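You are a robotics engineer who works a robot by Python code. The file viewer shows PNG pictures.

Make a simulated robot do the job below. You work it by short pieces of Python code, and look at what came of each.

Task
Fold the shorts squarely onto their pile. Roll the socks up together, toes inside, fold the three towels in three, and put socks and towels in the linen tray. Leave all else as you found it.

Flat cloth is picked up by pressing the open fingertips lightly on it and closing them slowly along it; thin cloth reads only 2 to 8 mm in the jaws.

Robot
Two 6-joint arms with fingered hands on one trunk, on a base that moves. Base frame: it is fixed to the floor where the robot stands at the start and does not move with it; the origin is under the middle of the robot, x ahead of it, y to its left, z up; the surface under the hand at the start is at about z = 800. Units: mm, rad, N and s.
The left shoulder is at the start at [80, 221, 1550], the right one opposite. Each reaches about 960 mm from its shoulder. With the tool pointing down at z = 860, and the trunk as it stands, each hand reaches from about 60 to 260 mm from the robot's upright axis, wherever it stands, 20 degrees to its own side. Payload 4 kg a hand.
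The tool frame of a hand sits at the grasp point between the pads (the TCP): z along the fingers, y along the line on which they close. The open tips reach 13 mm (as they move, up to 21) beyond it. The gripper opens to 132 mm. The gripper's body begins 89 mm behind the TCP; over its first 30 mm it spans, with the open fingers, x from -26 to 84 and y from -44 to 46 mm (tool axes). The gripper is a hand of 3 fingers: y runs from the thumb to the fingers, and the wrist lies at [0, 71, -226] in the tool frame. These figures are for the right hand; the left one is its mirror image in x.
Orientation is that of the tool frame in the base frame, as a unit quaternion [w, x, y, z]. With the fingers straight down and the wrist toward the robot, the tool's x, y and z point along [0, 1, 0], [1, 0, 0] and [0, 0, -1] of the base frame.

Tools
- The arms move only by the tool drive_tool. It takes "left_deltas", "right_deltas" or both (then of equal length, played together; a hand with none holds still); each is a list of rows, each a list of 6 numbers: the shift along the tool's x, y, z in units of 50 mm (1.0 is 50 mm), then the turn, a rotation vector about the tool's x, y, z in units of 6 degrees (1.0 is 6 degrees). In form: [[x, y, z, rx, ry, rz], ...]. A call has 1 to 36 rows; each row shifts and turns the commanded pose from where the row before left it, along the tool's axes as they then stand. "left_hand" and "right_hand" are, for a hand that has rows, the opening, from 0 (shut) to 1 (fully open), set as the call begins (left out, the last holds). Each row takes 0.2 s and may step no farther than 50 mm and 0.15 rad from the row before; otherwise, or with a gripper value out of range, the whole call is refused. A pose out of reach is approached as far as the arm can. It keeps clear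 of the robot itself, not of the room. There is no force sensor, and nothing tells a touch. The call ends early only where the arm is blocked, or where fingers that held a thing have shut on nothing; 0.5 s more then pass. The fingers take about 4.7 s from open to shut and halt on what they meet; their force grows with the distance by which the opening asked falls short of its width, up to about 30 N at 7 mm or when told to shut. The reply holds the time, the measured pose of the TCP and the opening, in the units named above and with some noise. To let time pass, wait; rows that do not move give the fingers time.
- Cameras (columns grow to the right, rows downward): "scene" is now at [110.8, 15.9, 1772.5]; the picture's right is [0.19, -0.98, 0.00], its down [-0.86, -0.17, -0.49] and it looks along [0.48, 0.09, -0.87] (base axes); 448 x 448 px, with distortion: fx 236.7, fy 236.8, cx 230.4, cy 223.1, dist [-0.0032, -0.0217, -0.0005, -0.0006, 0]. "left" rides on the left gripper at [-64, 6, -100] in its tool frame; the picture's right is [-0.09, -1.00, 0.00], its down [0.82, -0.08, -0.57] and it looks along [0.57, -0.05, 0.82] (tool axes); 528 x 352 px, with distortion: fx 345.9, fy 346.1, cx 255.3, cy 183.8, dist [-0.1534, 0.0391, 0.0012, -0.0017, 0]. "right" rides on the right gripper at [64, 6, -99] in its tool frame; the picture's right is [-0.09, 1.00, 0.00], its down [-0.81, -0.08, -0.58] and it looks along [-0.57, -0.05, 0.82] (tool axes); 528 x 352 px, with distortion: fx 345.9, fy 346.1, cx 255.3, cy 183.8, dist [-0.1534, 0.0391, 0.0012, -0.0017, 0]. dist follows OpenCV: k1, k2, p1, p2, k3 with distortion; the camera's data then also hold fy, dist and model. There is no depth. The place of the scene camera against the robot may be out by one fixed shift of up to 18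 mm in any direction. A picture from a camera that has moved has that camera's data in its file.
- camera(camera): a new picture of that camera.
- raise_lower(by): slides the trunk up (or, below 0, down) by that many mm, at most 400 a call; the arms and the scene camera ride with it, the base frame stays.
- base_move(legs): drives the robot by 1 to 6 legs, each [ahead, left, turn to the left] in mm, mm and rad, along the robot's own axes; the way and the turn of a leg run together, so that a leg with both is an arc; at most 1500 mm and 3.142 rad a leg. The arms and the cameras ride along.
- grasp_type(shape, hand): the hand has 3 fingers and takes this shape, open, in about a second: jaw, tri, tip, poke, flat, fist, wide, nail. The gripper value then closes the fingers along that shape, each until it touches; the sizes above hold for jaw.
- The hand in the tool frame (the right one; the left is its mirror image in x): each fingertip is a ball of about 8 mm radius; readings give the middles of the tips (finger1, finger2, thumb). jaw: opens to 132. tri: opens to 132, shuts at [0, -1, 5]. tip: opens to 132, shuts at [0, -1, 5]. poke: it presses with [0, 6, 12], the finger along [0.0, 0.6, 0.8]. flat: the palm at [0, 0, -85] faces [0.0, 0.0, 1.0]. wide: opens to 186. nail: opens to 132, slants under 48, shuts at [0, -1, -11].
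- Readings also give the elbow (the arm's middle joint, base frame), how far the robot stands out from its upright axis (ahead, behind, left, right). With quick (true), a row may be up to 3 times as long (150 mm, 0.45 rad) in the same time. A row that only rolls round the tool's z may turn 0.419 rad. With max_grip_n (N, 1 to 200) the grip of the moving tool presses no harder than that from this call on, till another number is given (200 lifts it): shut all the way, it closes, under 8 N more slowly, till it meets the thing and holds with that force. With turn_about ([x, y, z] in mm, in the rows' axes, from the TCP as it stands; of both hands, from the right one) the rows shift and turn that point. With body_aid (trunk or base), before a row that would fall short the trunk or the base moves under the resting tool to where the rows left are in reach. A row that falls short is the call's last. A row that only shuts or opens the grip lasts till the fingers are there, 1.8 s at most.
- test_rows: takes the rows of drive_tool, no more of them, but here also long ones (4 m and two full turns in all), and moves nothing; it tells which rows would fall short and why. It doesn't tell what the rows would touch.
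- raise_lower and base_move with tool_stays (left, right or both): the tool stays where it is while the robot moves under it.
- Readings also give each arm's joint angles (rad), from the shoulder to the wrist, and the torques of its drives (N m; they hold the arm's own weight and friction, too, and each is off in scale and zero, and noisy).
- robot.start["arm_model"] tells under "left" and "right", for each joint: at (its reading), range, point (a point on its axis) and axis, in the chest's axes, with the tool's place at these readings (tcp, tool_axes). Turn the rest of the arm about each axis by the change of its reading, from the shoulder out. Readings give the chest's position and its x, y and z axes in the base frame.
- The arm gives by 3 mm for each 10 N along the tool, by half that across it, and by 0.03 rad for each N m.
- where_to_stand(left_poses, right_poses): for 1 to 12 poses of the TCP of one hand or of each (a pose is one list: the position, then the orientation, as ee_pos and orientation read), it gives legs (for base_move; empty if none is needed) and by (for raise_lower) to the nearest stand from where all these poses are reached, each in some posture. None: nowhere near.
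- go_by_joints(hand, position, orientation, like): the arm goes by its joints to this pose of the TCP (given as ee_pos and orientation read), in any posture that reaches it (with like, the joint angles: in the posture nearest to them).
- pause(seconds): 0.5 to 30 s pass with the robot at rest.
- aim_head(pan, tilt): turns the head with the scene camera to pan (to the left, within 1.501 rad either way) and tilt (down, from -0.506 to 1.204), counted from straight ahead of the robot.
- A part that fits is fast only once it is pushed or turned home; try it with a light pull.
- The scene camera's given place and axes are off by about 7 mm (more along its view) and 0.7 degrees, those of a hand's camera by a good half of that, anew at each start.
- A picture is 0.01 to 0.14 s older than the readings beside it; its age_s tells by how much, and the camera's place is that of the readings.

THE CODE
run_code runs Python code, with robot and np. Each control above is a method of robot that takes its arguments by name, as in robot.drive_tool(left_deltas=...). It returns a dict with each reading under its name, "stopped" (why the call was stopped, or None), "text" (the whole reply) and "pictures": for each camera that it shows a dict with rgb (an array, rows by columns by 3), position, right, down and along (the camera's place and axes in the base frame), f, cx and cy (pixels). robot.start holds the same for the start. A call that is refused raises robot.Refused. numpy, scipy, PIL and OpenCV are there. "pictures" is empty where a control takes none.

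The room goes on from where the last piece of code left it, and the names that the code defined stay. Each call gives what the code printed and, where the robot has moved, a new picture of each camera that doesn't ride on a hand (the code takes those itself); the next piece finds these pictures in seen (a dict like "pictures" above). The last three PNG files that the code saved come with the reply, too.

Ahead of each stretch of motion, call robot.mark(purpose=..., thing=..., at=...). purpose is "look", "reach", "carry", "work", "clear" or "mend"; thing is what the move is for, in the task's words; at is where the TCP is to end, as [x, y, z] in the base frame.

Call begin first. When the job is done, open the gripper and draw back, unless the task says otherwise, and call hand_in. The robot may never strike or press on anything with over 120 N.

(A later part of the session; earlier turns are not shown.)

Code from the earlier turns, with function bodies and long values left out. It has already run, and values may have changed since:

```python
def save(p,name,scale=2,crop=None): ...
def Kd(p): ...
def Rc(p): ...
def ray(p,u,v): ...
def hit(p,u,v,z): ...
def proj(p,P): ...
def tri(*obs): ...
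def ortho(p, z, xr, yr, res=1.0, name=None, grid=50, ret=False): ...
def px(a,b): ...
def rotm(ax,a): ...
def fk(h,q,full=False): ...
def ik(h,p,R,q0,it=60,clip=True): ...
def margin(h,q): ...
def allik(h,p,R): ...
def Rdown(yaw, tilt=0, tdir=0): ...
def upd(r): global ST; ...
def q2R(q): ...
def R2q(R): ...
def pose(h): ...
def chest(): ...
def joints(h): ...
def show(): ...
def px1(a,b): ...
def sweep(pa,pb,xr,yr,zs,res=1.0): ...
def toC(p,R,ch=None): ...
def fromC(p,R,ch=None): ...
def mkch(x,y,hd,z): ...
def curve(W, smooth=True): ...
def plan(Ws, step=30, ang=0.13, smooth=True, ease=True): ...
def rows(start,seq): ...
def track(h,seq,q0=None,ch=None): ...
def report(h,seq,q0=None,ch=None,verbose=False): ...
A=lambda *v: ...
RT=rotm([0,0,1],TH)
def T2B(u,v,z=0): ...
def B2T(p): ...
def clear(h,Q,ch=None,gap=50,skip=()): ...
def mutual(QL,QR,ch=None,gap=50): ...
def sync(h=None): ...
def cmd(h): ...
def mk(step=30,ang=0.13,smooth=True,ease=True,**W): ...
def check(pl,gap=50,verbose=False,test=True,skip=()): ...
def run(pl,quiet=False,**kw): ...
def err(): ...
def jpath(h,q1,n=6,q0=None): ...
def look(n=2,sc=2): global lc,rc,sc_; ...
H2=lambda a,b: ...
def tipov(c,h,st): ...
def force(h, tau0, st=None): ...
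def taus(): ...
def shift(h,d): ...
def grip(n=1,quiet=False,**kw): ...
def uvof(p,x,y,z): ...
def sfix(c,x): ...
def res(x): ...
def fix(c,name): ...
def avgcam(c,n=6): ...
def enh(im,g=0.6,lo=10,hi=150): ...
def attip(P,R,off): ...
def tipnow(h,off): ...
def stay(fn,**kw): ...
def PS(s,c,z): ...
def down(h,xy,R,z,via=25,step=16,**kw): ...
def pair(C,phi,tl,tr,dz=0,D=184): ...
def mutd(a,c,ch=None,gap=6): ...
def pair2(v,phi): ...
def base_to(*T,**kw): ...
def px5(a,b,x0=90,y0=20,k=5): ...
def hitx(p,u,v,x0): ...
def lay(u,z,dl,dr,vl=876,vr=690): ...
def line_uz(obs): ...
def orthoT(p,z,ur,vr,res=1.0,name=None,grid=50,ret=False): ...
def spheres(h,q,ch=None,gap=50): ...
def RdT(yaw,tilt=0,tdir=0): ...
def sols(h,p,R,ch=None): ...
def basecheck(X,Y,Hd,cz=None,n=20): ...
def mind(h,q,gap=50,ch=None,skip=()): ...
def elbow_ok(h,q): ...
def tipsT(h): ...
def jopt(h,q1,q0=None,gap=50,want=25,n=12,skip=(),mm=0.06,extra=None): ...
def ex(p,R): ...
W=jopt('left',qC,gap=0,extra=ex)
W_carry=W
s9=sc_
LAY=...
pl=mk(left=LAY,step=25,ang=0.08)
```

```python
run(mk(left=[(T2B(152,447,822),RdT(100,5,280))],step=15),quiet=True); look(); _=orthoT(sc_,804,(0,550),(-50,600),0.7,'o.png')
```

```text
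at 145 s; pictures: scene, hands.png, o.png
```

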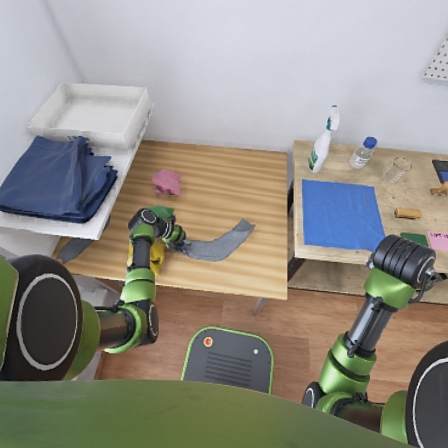

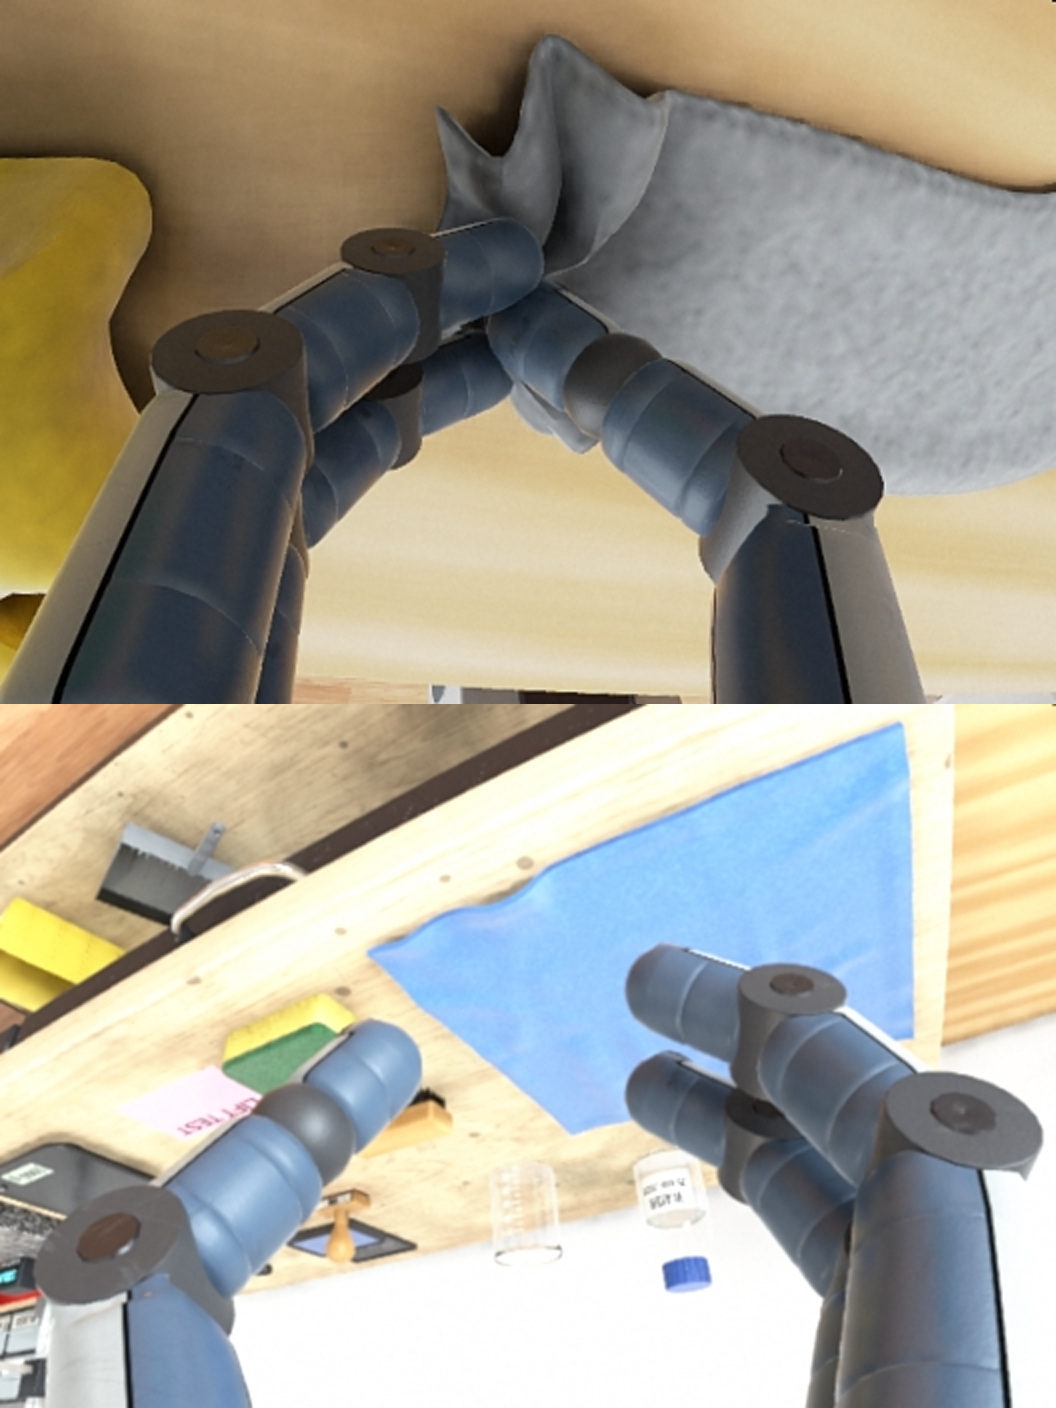

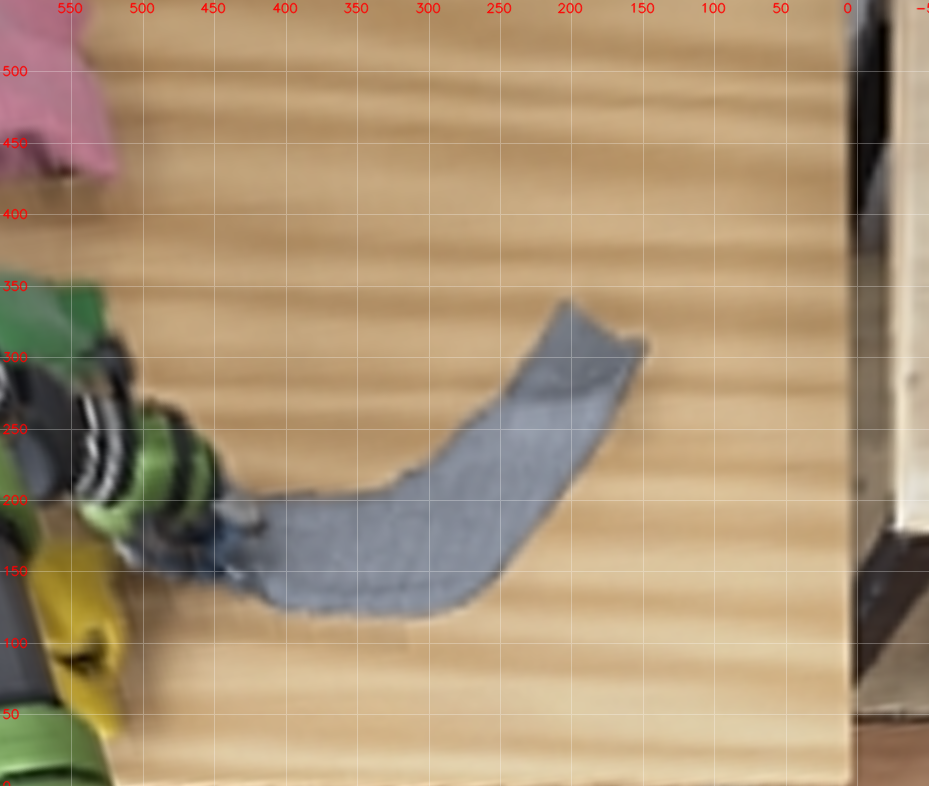

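```python
robot.mark(purpose='clear',thing='socks',at=list(T2B(150,450,900)))
run(mk(left=[(T2B(152,447,816.5),RdT(98))]),quiet=True); grip(1,left=0.36,quiet=True)
q_up,_=ik('left',*toC(T2B(140,455,900),RdT(100)),joints('left'))
RSA=RdT(158,5,68)
HA=(T2B(0,898,865),RSA); qA,_=ik('left',*toC(*HA),[1.3,0.3,1.2,0.8,-1.2,1.4]); print(qA,_)
W=[(T2B(148,450,860),RdT(99))]+jopt('left',qA,q0=q_up,gap=44,n=8,want=22); W[-1]=HA
W+=[(T2B(50,900,832),RSA)]
for w in W: print(B2T(w[0]).round())
pl=mk(left=W,step=40,ang=0.12); Q=check(pl,gap=44)
qq,_=ik('left',*toC(T2B(77,901,816),RSA),Q['left'][-1]); print(qq,_); clear('left',[qq],gap=44)
```

```text
[ 1.33  0.4   1.01  0.71 -1.44  1.35] 1.939490790767949e-06
jopt [-0.12 -0.15  0.    0.06 -0.02 -0.   -0.21 -0.03  0.01  0.03 -0.02  0.  ] 53.7
[148. 450. 860.]
[116. 412. 870.]
[101. 409. 846.]
[103. 460. 829.]
[100. 563. 820.]
[ 68. 684. 821.]
[ 22. 785. 830.]
[ -3. 853. 846.]
[ -0. 898. 865.]
[ 50. 900. 832.]
left n 19 maxerr 0.0001 minmargin 0.30@2 maxdq 0.19 q_end [ 1.24  0.53  0.7   0.75 -1.24  1.29]
  clear left {'table/tip': (2, 'tip', 7), 'lwall/tip': (49, 'tip', 17), 'towels/tip': (-8, 'tip', 6), 'table': (45, 'hand4', 7), 'shelf': (-7, 'wrist', 10), 'lwall': (4, 'hand7', 17), 'pile': (19, 'wrist', 8), 'towels': (-13, 'hand4', 5)}
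  mutual (305, 'elbow', 'elbow', 3)
  test: every row is in reach
left fingertips at the last pose, as now bent (base frame): [[419.0, 539.0, 830.0], [409.0, 517.0, 828.0], [461.0, 512.0, 830.0]]
[ 1.19  0.7   0.35  0.81 -1.08  1.18] 1.2444497403889471e-05
  clear left {'table/tip': (0, 'tip', 0), 'lwall/tip': (48, 'tip', 0), 'table': (45, 'hand3', 0), 'shelf': (-3, 'wrist', 0), 'lwall': (4, 'hand7', 0), 'pile': (34, 'wrist', 0)}
at 147 s; pictures: scene
```

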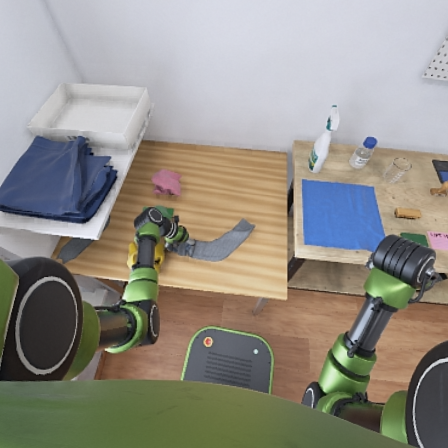

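```python
W=[(T2B(140,450,875),RdT(100)),(T2B(55,480,905),RdT(112)),(T2B(-22,600,900),RdT(132)),(T2B(-30,770,875),RdT(150,3,60)),(T2B(5,885,850),RSA),(T2B(50,898,830),RSA)]
pl=mk(left=W,step=40,ang=0.12); Q=check(pl,gap=44)
print([round(mind('left',q,44,skip=('table',))) for q in Q['left']])
```

```text
left n 18 maxerr 0.0001 minmargin 0.22@8 maxdq 0.23 q_end [ 1.24  0.53  0.7   0.75 -1.24  1.29]
  clear left {'table/tip': (14, 'tip', 17), 'lwall/tip': (51, 'tip', 17), 'towels/tip': (24, 'tip', 4), 'table': (59, 'hand3', 17), 'shelf': (-15, 'wrist', 4), 'lwall': (7, 'hand7', 17), 'pile': (15, 'wrist', 3), 'towels': (29, 'hand4', 0)}
  mutual (235, 'elbow', 'elbow', 6)
  test: every row is in reach
left fingertips at the last pose, as now bent (base frame): [[418.0, 537.0, 828.0], [409.0, 515.0, 826.0], [461.0, 510.0, 828.0]]
[29, 11, 1, -10, -15, 1, 11, 29, 40, 41, 40, 42, 59, 55, 46, 24, 8, -2]
at 147 s; pictures: scene
```

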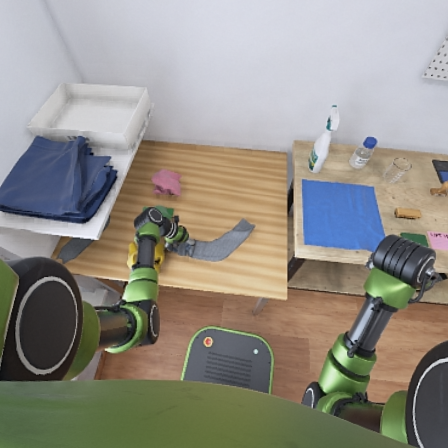

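```python
W=[(T2B(135,435,850),RdT(102)),(T2B(40,430,872),RdT(118)),(T2B(-25,560,885),RdT(135)),(T2B(-30,770,875),RdT(150,3,60)),(T2B(5,885,848),RSA),(T2B(48,897,827),RSA)]
pl=mk(left=W,step=40,ang=0.12); Q=check(pl,gap=44)
m=[round(mind('left',q,44,skip=('table',))) for q in Q['left']]; print(m)
```

```text
left n 19 maxerr 0.0001 minmargin 0.29@10 maxdq 0.23 q_end [ 1.24  0.53  0.69  0.75 -1.23  1.28]
  clear left {'table/tip': (11, 'tip', 18), 'lwall/tip': (52, 'tip', 18), 'towels/tip': (36, 'tip', 7), 'table': (56, 'hand3', 18), 'shelf': (2, 'wrist', 18), 'lwall': (8, 'hand7', 18), 'pile': (46, 'wrist', 18), 'towels': (35, 'hand4', 0)}
  mutual (213, 'elbow', 'elbow', 7)
  test: left hand would fall short: row 6 (row 6: the arm would meet the robot's body; short by 36.0 mm and 0.07 rad; another posture of the arm reaches the last pose; with body_aid the robot looks for a place from which the rows are in reach)
left fingertips at the last pose, as now bent (base frame): [[417.0, 536.0, 825.0], [407.0, 514.0, 823.0], [459.0, 510.0, 825.0]]
[35, 34, 36, 38, 45, 45, 38, 36, 38, 39, 40, 39, 42, 59, 55, 46, 24, 9, 2]
at 147 s; pictures: scene
```

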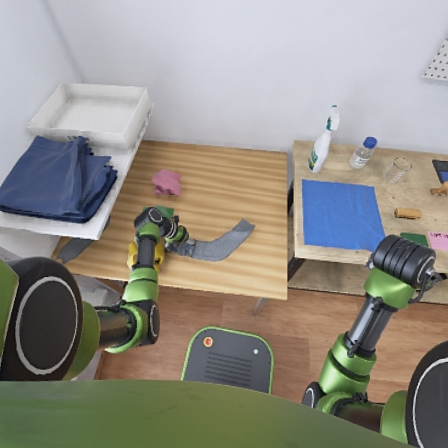

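```python
def tested(pl):
    n=len(next(iter(pl.values())))
    t=robot.test_rows(**{h+'_deltas':rows(cmd(h),pl[h][:36]) for h in pl})['text']; ok=t.startswith('every row')
    if not ok: print(t[:400])
    return ok
W=[(T2B(138,440,848),RdT(101)),(T2B(55,452,866),RdT(113)),(T2B(-15,565,885),RdT(132)),(T2B(-30,770,875),RdT(150,3,60)),(T2B(5,885,848),RSA),(T2B(48,897,827),RSA)]
pl=mk(left=W,step=40,ang=0.12); Q=check(pl,gap=44,test=False)
m=[round(mind('left',q,44,skip=('table',))) for q in Q['left']]; print(m)
if tested(pl) and min(m[:-2])>12:
    robot.mark(purpose='reach',thing='socks',at=list(T2B(77,901,816)))
    run(pl,left_hand=0.33); look(); print(tipsT('left'))
    _=orthoT(lc,805,(-10,200),(790,1010),0.25,'o.png',grid=20)
```

```text
left n 18 maxerr 0.0001 minmargin 0.28@9 maxdq 0.23 q_end [ 1.24  0.53  0.69  0.75 -1.23  1.28]
  clear left {'table/tip': (11, 'tip', 17), 'lwall/tip': (52, 'tip', 17), 'towels/tip': (25, 'tip', 4), 'table': (56, 'hand3', 17), 'shelf': (2, 'wrist', 17), 'lwall': (8, 'hand7', 17), 'pile': (46, 'wrist', 17), 'towels': (35, 'hand4', 0)}
  mutual (226, 'elbow', 'elbow', 6)
[35, 27, 21, 17, 17, 17, 21, 30, 34, 36, 38, 41, 59, 55, 47, 25, 9, 2]
t 151.4 stopped None base [117.3, -204.0, 0.007] chest [114.0, -200.6, 1509.5]
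left [435.3, 517.3, 828.3] gap 43.5 q [ 1.24  0.51  0.73  0.74 -1.24  1.29] tau [-0.33 17.72  7.08  0.58  0.08 -0.07]
right [490.7, -561.8, 1124.9] gap 37.7 q [ 0.22 -0.23  2.52 -0.74 -1.87 -1.66] tau [ 0.1   5.19  7.06 -0.54  0.3   0.53]
   left meas-cmd [1.85 0.09 1.3 ] rot [ 0.18  0.04 -0.12] tips [[-12.4, 30.0, 5.5], [11.6, 29.5, 5.1], [-0.7, -31.6, 3.6]]
   right meas-cmd [ 0.58 -2.35 -0.26] rot [0.12 0.07 0.09] tips [[12.4, 27.1, 4.5], [-11.8, 27.5, 5.2], [0.0, -27.6, 4.1]]
[[ 26.9 920.2 824. ]
 [ 18.3 897.8 822.2]
 [ 79.5 886.  824.7]]
at 151 s; pictures: scene, hands.png, o.png
```

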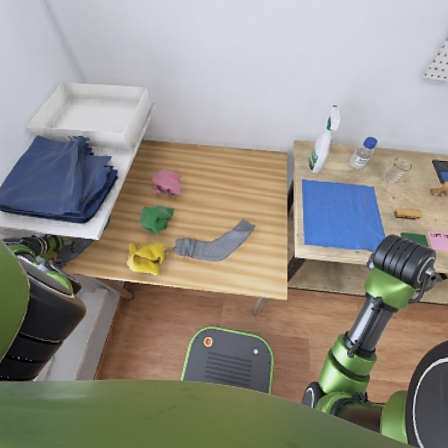

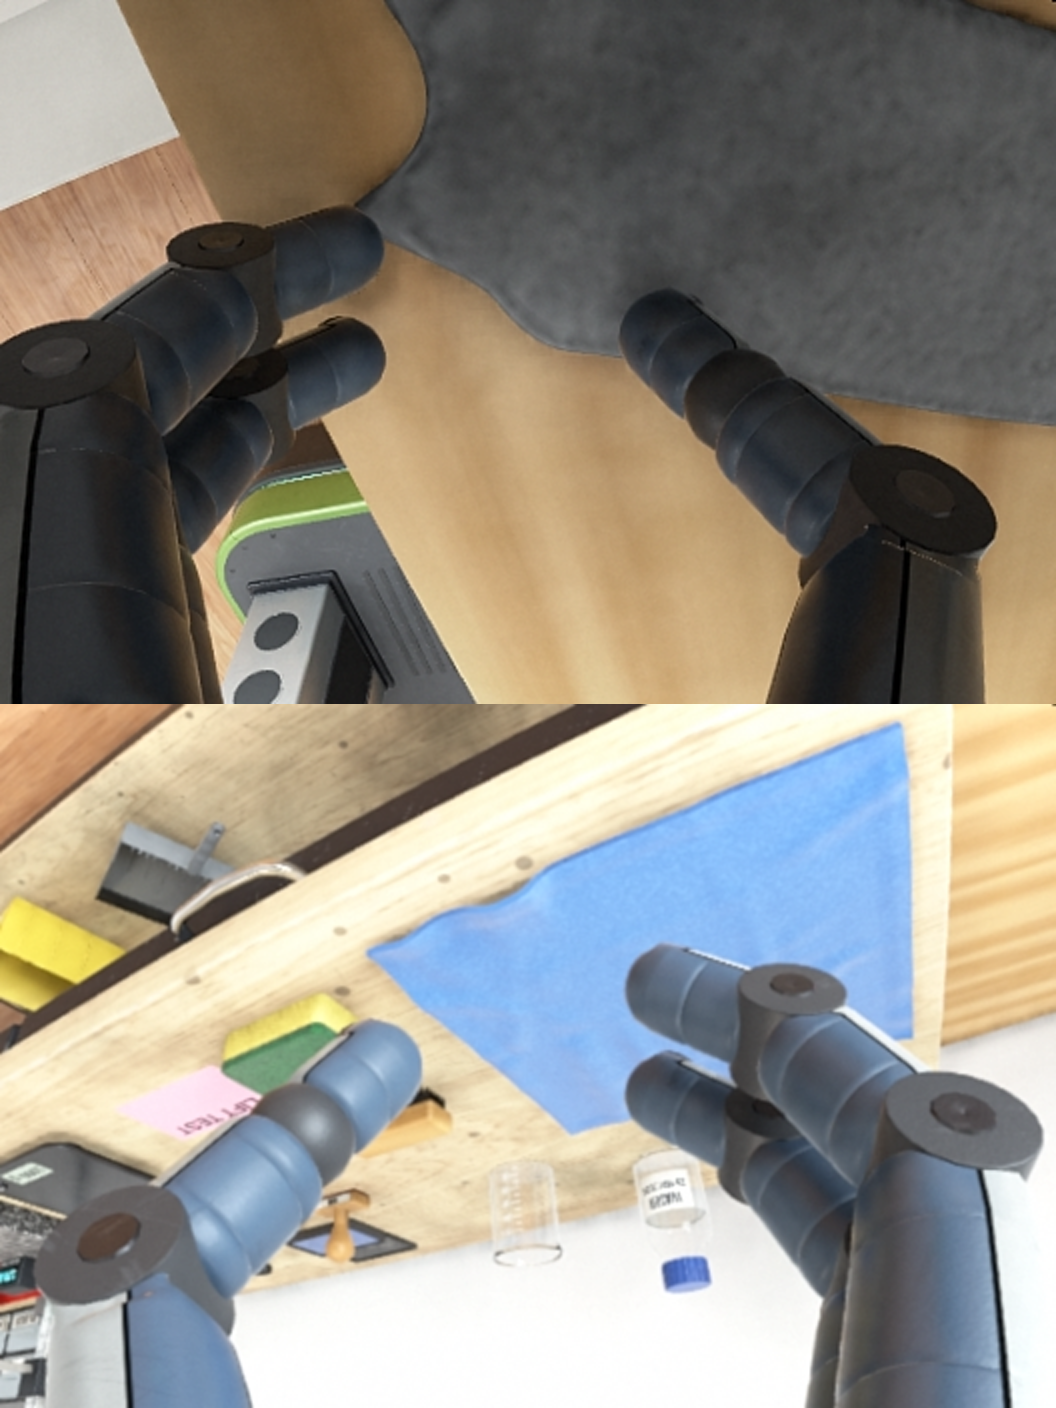

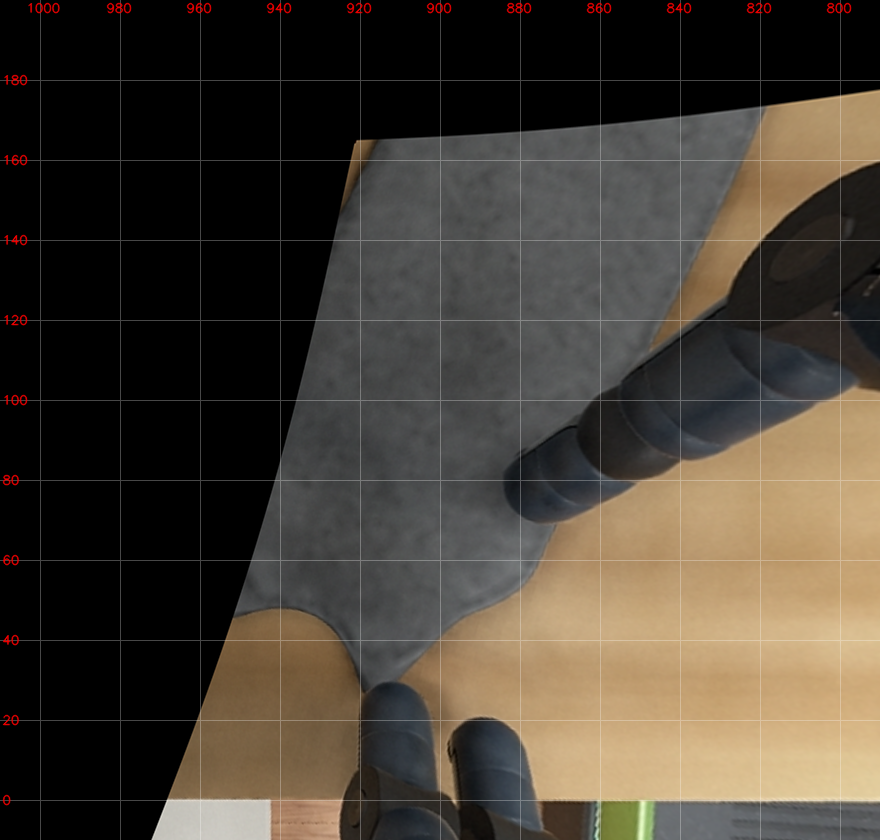

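```python
pl=mk(left=[(T2B(68,901,821),RSA),(T2B(75,902,814),RSA)],step=10); Q=check(pl,gap=40,test=False)
run(pl,quiet=True); dz=pose('left')[0][2]-814; print(dz,tipsT('left'))
if dz<1.6: run(mk(left=[shift('left',(0,0,-(2.2-dz)))]))
grip(2,left=0); look()
```

```text
left n 5 maxerr 0.0002 minmargin 0.30@4 maxdq 0.11 q_end [ 1.2   0.7   0.33  0.81 -1.07  1.17]
  clear left {'table/tip': (-2, 'tip', 4), 'lwall/tip': (48, 'tip', 3), 'table': (43, 'hand3', 4), 'shelf': (-5, 'wrist', 2), 'lwall': (3, 'hand7', 4), 'pile': (36, 'wrist', 3)}
  mutual (322, 'upper', 'upper', 4)
2.1000000000000227 [[ 54.3 926.1 811.8]
 [ 45.8 903.7 810. ]
 [107.  891.9 812.5]]
t 156.3 stopped None base [117.3, -204.0, 0.007] chest [113.9, -200.7, 1509.5]
left [463.1, 525.1, 816.2] gap 0.0 q [ 1.2   0.67  0.41  0.8  -1.1   1.2 ] tau [-0.35 17.44  5.34  0.36 -0.03  0.  ]
right [491.0, -561.5, 1124.9] gap 37.7 q [ 0.22 -0.23  2.52 -0.75 -1.87 -1.66] tau [ 0.53  5.19  7.2  -0.47  0.4   0.53]
   left meas-cmd [2.84 1.02 2.41] rot [ 0.25 -0.06 -0.12] tips [[-12.2, 2.4, 4.9], [12.5, 4.1, 5.3], [0.2, -6.2, 4.0]]
   right meas-cmd [ 0.98 -1.95 -0.26] rot [0.11 0.07 0.09] tips [[12.4, 27.1, 4.5], [-11.8, 27.5, 5.2], [0.0, -27.6, 4.1]]
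at 156 s; pictures: scene, hands.png
```

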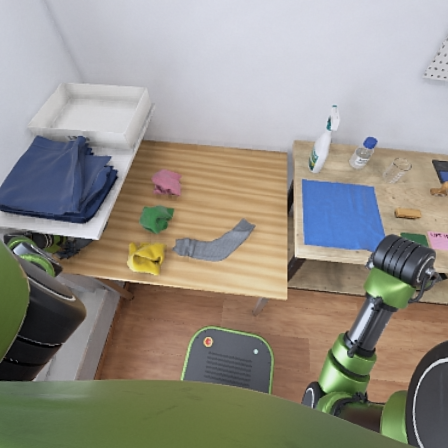

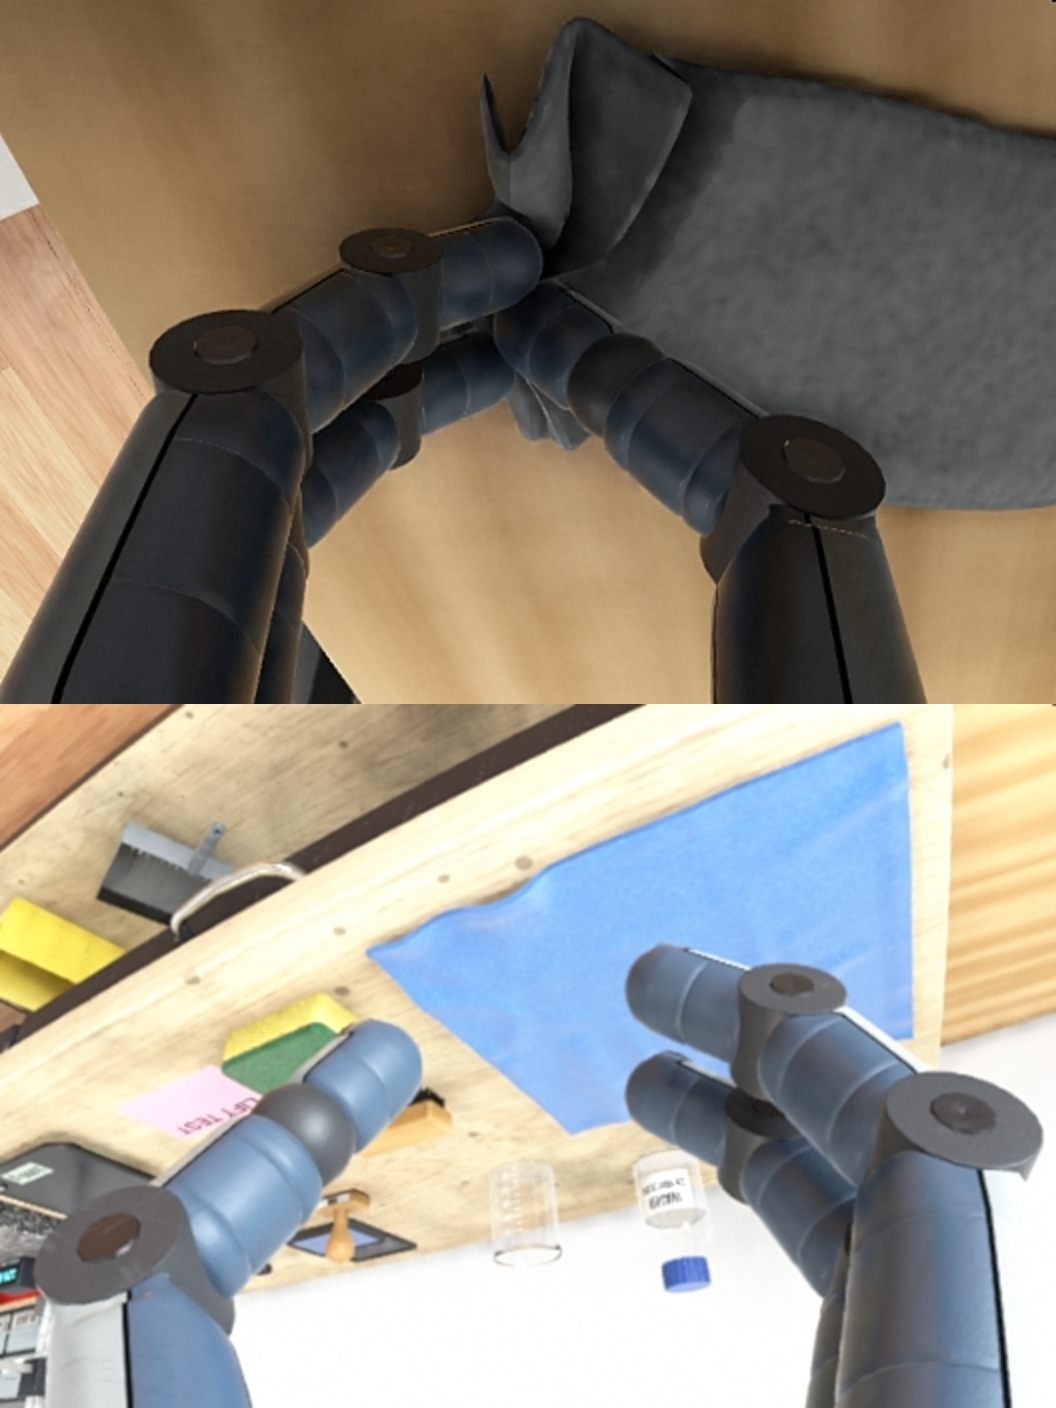

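```python
robot.mark(purpose='carry',thing='socks',at=list(T2B(152,447,825)))
pl=mk(left=[(T2B(35,900,820),RSA),(T2B(-30,860,880),RdT(158,5,40)),(T2B(-40,775,935),RdT(158,5,20))],step=28); Q=check(pl,gap=0,test=False)
if tested(pl):
    run(pl,quiet=True); upd(robot.raise_lower(by=75)); show()
    HC=(T2B(300,140,1205),RdT(100,25,290)); qC,_=ik('left',*toC(*HC),[-0.34,0.58,1.65,0.58,-1.24,2.3]); print(qC,_)
    def ex(p,R):
        t=B2T(p); return [0.05*max(0,min(t[0]-35,1190-t[2])),2*max(0,R[2,2]+0.6)]
    W=jopt('left',qC,gap=0,extra=ex); W[-1]=HC
    for w in W: print(B2T(w[0]).round(),w[1][:,2],w[1][:,1])
    pl=mk(left=W,step=40,ang=0.12); Q=check(pl,gap=0)
    sB=avgcam('scene',8); _=orthoT(sB,804,(0,550),(-50,600),0.7,'o.png')
```

```text
left n 10 maxerr 0.0002 minmargin 0.28@9 maxdq 0.20 q_end [ 1.36  0.03  1.71  0.77 -1.73  1.56]
  clear left {'table/tip': (-1, 'tip', 0), 'lwall/tip': (55, 'tip', 0), 'table': (44, 'hand3', 0), 'shelf': (3, 'wrist', 0), 'lwall': (3, 'hand7', 0), 'pile': (45, 'wrist', 0)}
  mutual (322, 'upper', 'upper', 9)
t 160.5 stopped None base [117.3, -204.0, 0.007] chest [113.3, -201.1, 1584.9]
left [354.7, 389.8, 1009.6] gap 0.0 q [ 1.37  0.03  1.71  0.78 -1.73  1.56] tau [-0.25  9.01  8.41  0.58  0.09  0.01]
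right [491.0, -561.1, 1198.7] gap 37.7 q [ 0.21 -0.23  2.52 -0.75 -1.87 -1.66] tau [ 0.38  5.31  7.06 -0.46  0.31  0.43]
[-0.19  0.4   1.65  0.95 -1.4   2.13] 6.497658664170212e-06
jopt [ 0.24  0.13  0.28  0.05 -0.06  0.05  0.18  0.04  0.06 -0.05 -0.02 -0.  ] 0.6
[ -34.  833. 1081.] [ 0.11  0.18 -0.98] [-0.96  0.26 -0.06]
[ -19.  871. 1149.] [ 0.14  0.3  -0.94] [-0.97  0.24 -0.07]
[  18.  881. 1205.] [ 0.2   0.37 -0.91] [-0.96  0.26 -0.1 ]
[  82.  860. 1244.] [ 0.28  0.38 -0.88] [-0.92  0.35 -0.15]
[ 165.  801. 1264.] [ 0.39  0.31 -0.87] [-0.85  0.48 -0.21]
[ 247.  706. 1269.] [ 0.47  0.18 -0.87] [-0.74  0.62 -0.27]
[ 307.  586. 1263.] [ 0.49  0.   -0.87] [-0.59  0.73 -0.33]
[ 336.  460. 1250.] [ 0.45 -0.16 -0.88] [-0.46  0.81 -0.38]
[ 339.  348. 1236.] [ 0.37 -0.27 -0.89] [-0.35  0.84 -0.41]
[ 328.  260. 1224.] [ 0.29 -0.34 -0.89] [-0.27  0.86 -0.42]
[ 315.  194. 1213.] [ 0.23 -0.37 -0.9 ] [-0.23  0.88 -0.42]
[ 300.  140. 1205.] [ 0.17 -0.39 -0.91] [-0.2   0.89 -0.42]
left n 30 maxerr 0.0000 minmargin 0.28@1 maxdq 0.07 q_end [-0.19  0.4   1.65  0.95 -1.4   2.13]
  clear left {'shelf/tip': (38, 'tip', 4), 'tray/tip': (54, 'tip', 17), 'pile/tip': (23, 'tip', 7), 'shelf': (24, 'hand5', 2), 'lwall': (53, 'hand7', 5), 'pile': (41, 'hand5', 5)}
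  mutual (306, 'hand6', 'wrist', 29)
  test: every row is in reach
left fingertips at the last pose, as now bent (base frame): [[746.0, -221.0, 1201.0], [723.0, -225.0, 1198.0], [736.0, -231.0, 1205.0]]
at 161 s; pictures: scene, o.png
```

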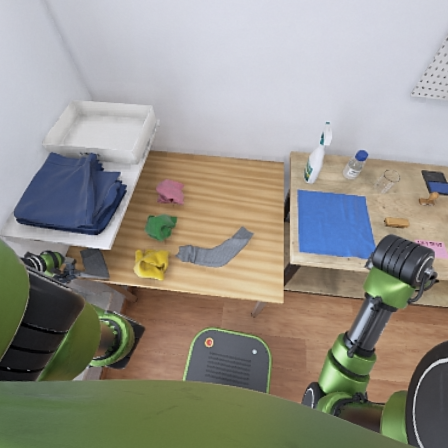

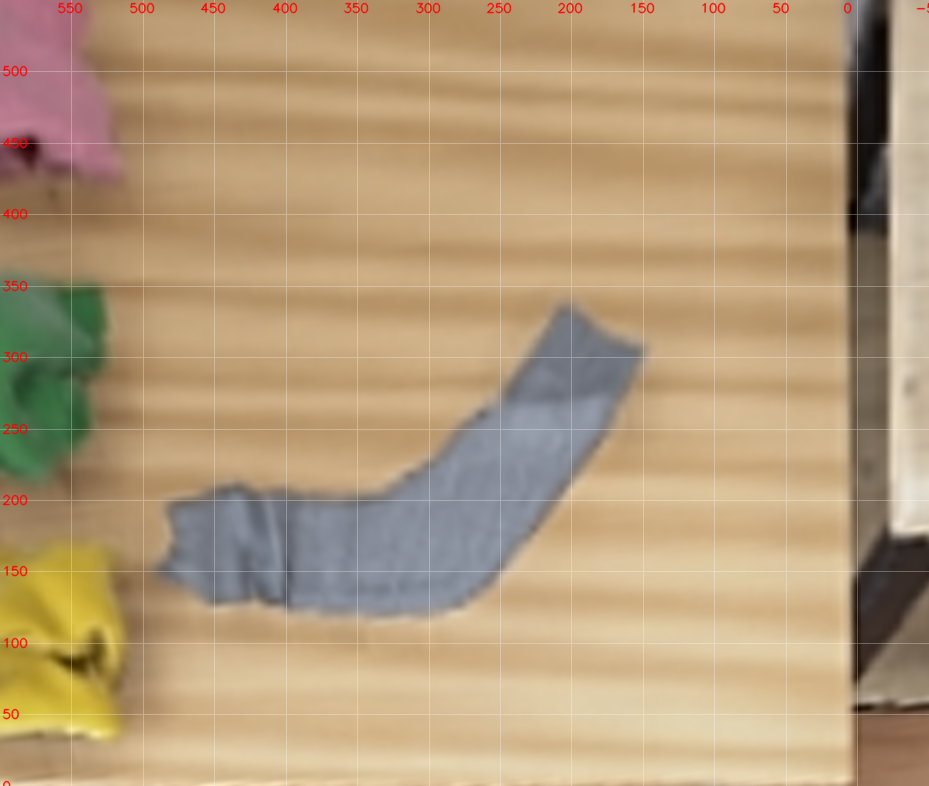

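```python
dzs=[50,62,72,78,82,92,100,95,80]
W=[(w[0]+A(0,0,d_)-RT[:,0]*b_,w[1]) for w,d_,b_ in zip(W_carry[:9],dzs,[5,8,8,5,0,0,0,0,0])]
W[7]=(W[7][0],RdT(118,15,295)); W[8]=(T2B(250,270,1204),RdT(110,20,292)); W+=[HC]
pl=mk(left=W,step=40,ang=0.12); Q=check(pl,gap=0); print([round(margin('left',q),2) for q in Q['left']])
```

```text
left n 22 maxerr 0.0001 minmargin 0.05@6 maxdq 0.14 q_end [-0.19  0.4   1.65  0.95 -1.4   2.13]
  clear left {'shelf/tip': (53, 'tip', 7), 'shelf': (27, 'hand5', 2), 'pile': (53, 'hand7', 7)}
  mutual (237, 'elbow', 'elbow', 6)
  test: every row is in reach
left fingertips at the last pose, as now bent (base frame): [[746.0, -221.0, 1201.0], [723.0, -225.0, 1198.0], [736.0, -231.0, 1205.0]]
[0.25, 0.2, 0.15, 0.11, 0.08, 0.06, 0.05, 0.06, 0.09, 0.11, 0.13, 0.16, 0.2, 0.24, 0.28, 0.33, 0.38, 0.43, 0.48, 0.53, 0.58, 0.6]
at 161 s; pictures: scene
```

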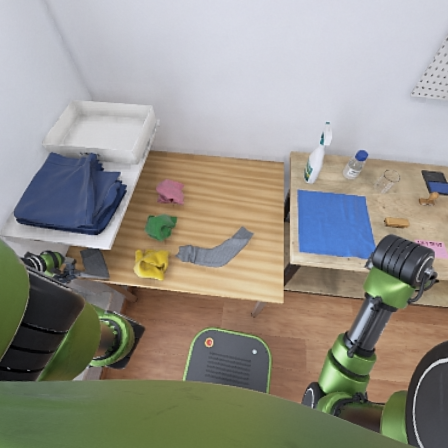

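```python
W2=W[:-1]+[(T2B(305,75,1200),RdT(97,25,290))]
pl=mk(left=W2,step=40,ang=0.12); Q=check(pl,gap=0,test=False)
if tested(pl):
    run(pl); look(); save(sc_,'s.png',6,(150,90,350,290)); print(B2T(pose('left')[0]))
```

```text
left n 23 maxerr 0.0001 minmargin 0.05@6 maxdq 0.14 q_end [-0.3   0.46  1.53  0.92 -1.32  2.11]
  clear left {'shelf/tip': (52, 'tip', 6), 'shelf': (27, 'hand5', 2), 'pile': (52, 'hand7', 7)}
  mutual (237, 'elbow', 'elbow', 6)
t 166.5 stopped None base [117.3, -204.0, 0.007] chest [115.5, -203.1, 1584.7]
left [743.9, -288.1, 1200.0] gap 0.0 q [-0.31  0.46  1.56  0.91 -1.32  2.12] tau [ 0.06 17.56  8.55  0.7   0.49 -0.07]
right [491.4, -562.9, 1199.0] gap 37.7 q [ 0.22 -0.24  2.52 -0.75 -1.87 -1.66] tau [ 0.83  4.69  7.47 -0.41  0.42  0.48]
   left meas-cmd [-0.46 -2.15  0.  ] rot [ 0.16  0.03 -0.09] tips [[-12.6, 1.6, 4.9], [12.5, 4.1, 5.3], [0.0, -6.3, 2.8]]
   right meas-cmd [ 0.16 -1.54 -0.43] rot [ 0.13 -0.    0.12] tips [[12.4, 27.1, 4.5], [-11.8, 27.5, 5.2], [0.0, -27.6, 4.1]]
[ 304.4    72.89 1200.  ]
at 171 s; pictures: scene, hands.png, s.png
```

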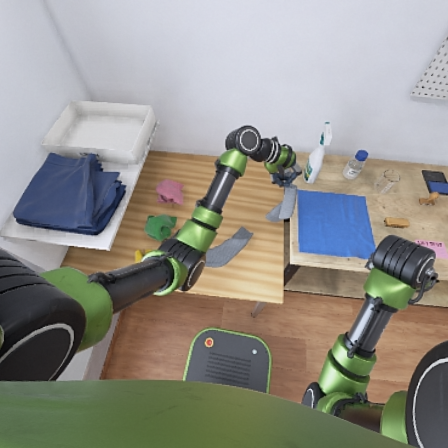

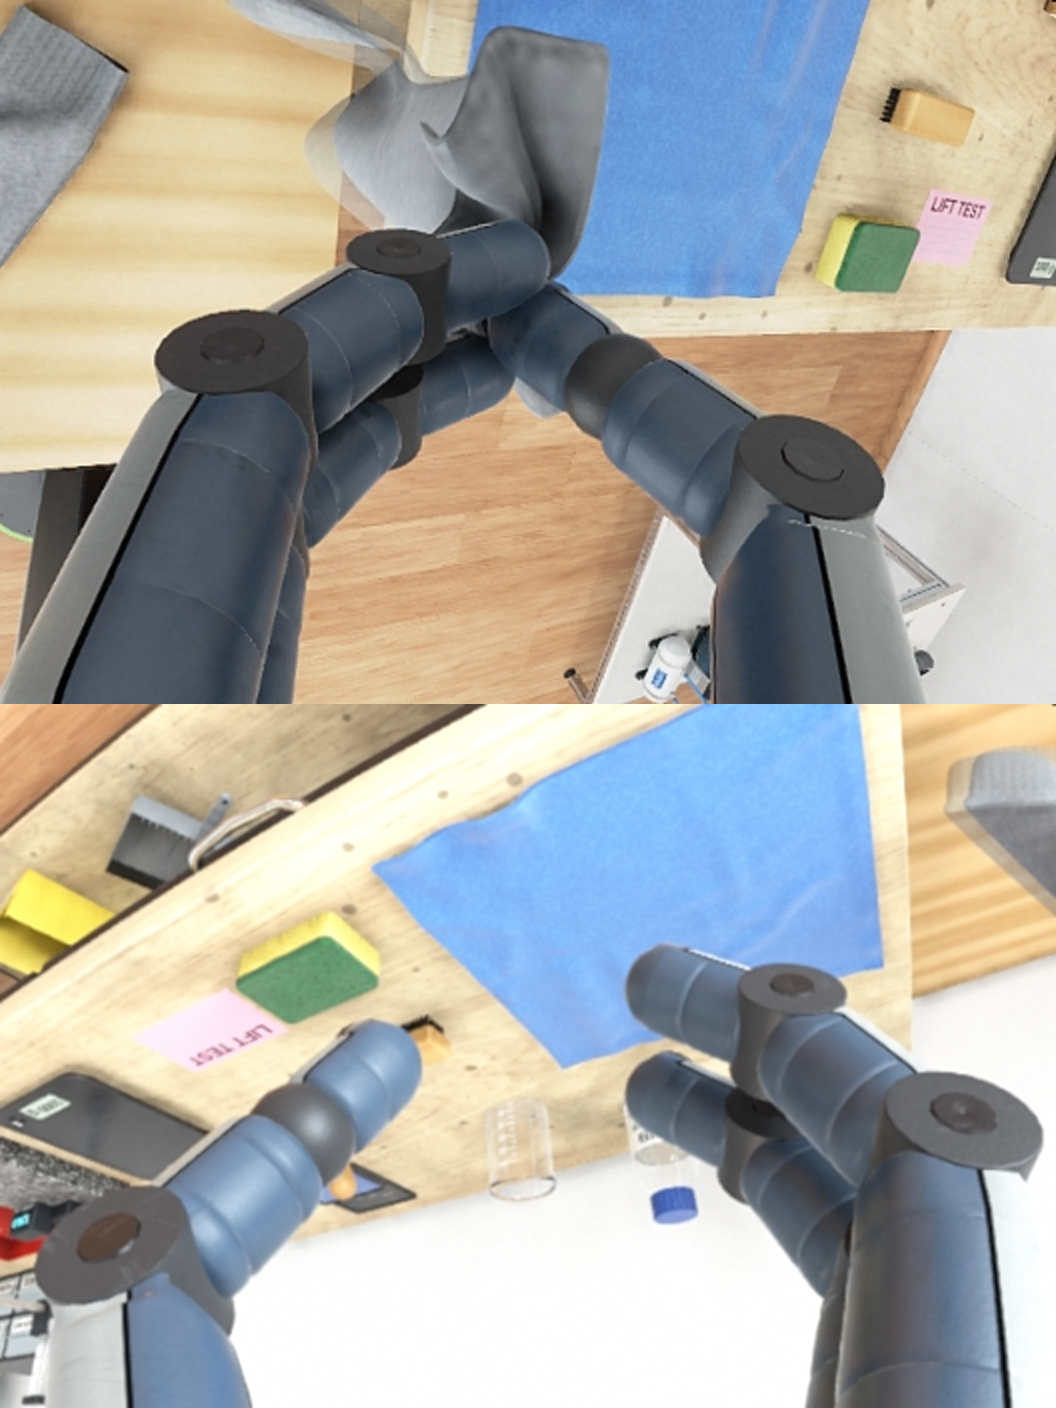

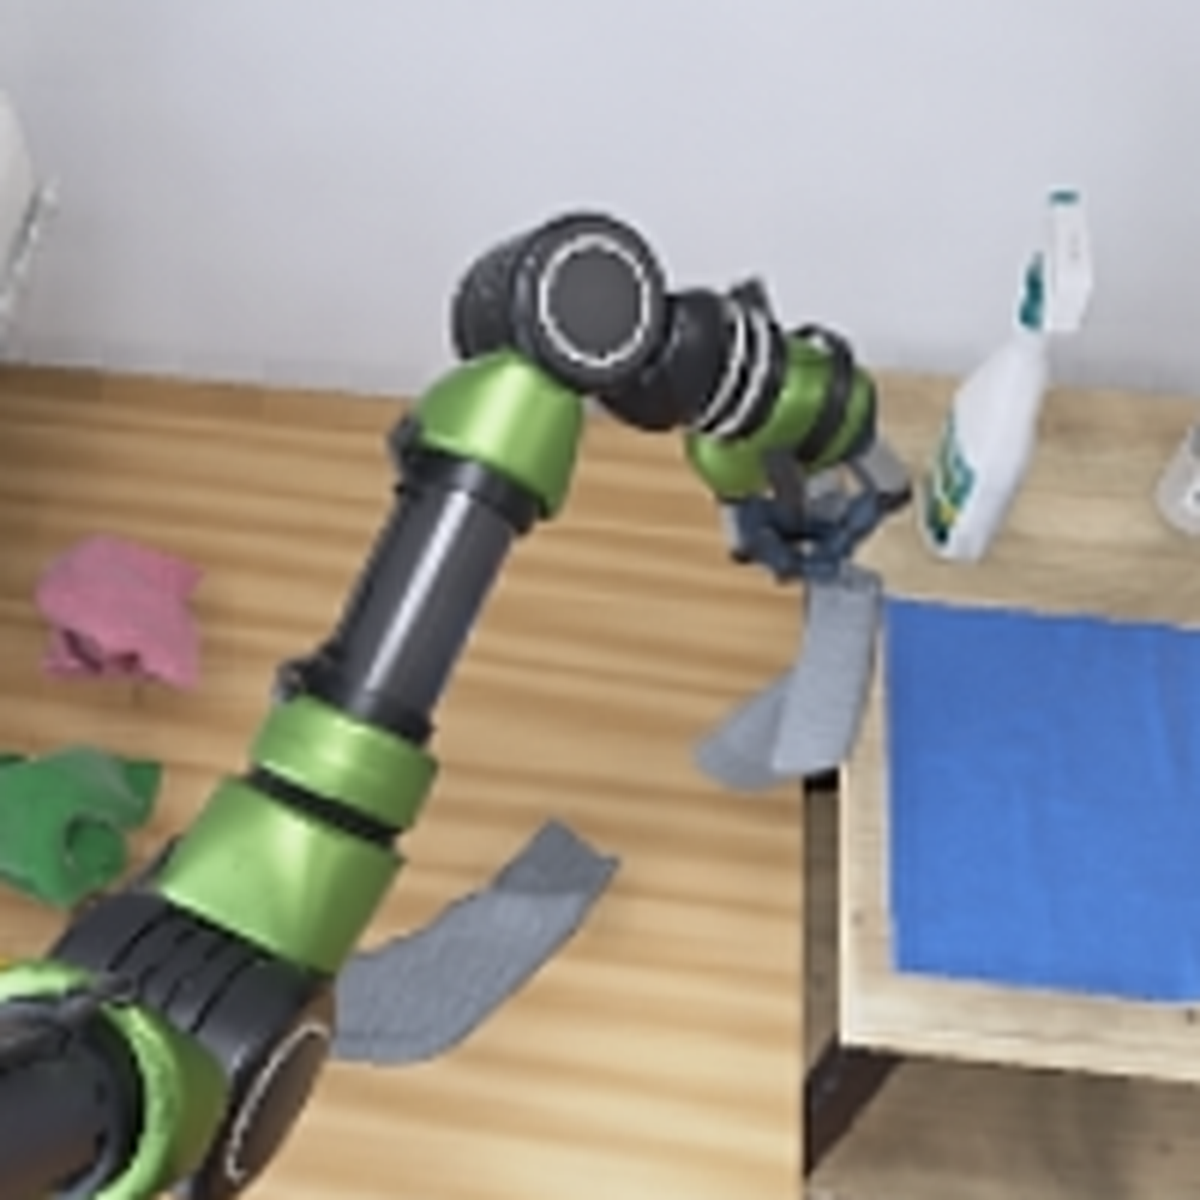

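```python
LAY=[(T2B(298,88,1168),RdT(96,25,290)),(T2B(278,140,1148),RdT(96,25,290)),(T2B(250,205,1097),RdT(97,24,288)),(T2B(212,298,1000),RdT(98,22,285))]
pl=mk(left=LAY,step=22,ang=0.08); Q=check(pl,gap=0,test=False)
run(pl); look(); _=orthoT(sc_,804,(0,550),(-50,600),0.7,'o.png')
```

```text
left n 16 maxerr 0.0000 minmargin 0.51@15 maxdq 0.05 q_end [ 0.14  0.08  1.51  1.08 -1.49  1.58]
  clear left {}
  mutual (277, 'hand6', 'wrist', 0)
t 174.2 stopped None base [117.3, -204.0, 0.007] chest [114.7, -202.2, 1584.7]
left [636.9, -70.4, 1000.3] gap 0.0 q [ 0.13  0.07  1.53  1.07 -1.49  1.58] tau [-0.1  10.57  7.89  0.72  0.05 -0.02]
right [491.4, -562.2, 1199.2] gap 37.7 q [ 0.22 -0.23  2.52 -0.75 -1.87 -1.66] tau [ 0.4   5.33  7.13 -0.5   0.34  0.52]
   left meas-cmd [ 0.12 -0.79  0.3 ] rot [ 0.15 -0.18 -0.18] tips [[-12.6, 1.6, 4.9], [12.5, 4.1, 5.3], [0.0, -6.3, 2.8]]
   right meas-cmd [ 0.77 -1.53 -0.62] rot [0.06 0.05 0.09] tips [[12.4, 27.1, 4.5], [-11.8, 27.5, 5.2], [0.0, -27.6, 4.1]]
at 175 s; pictures: scene, hands.png, o.png
```

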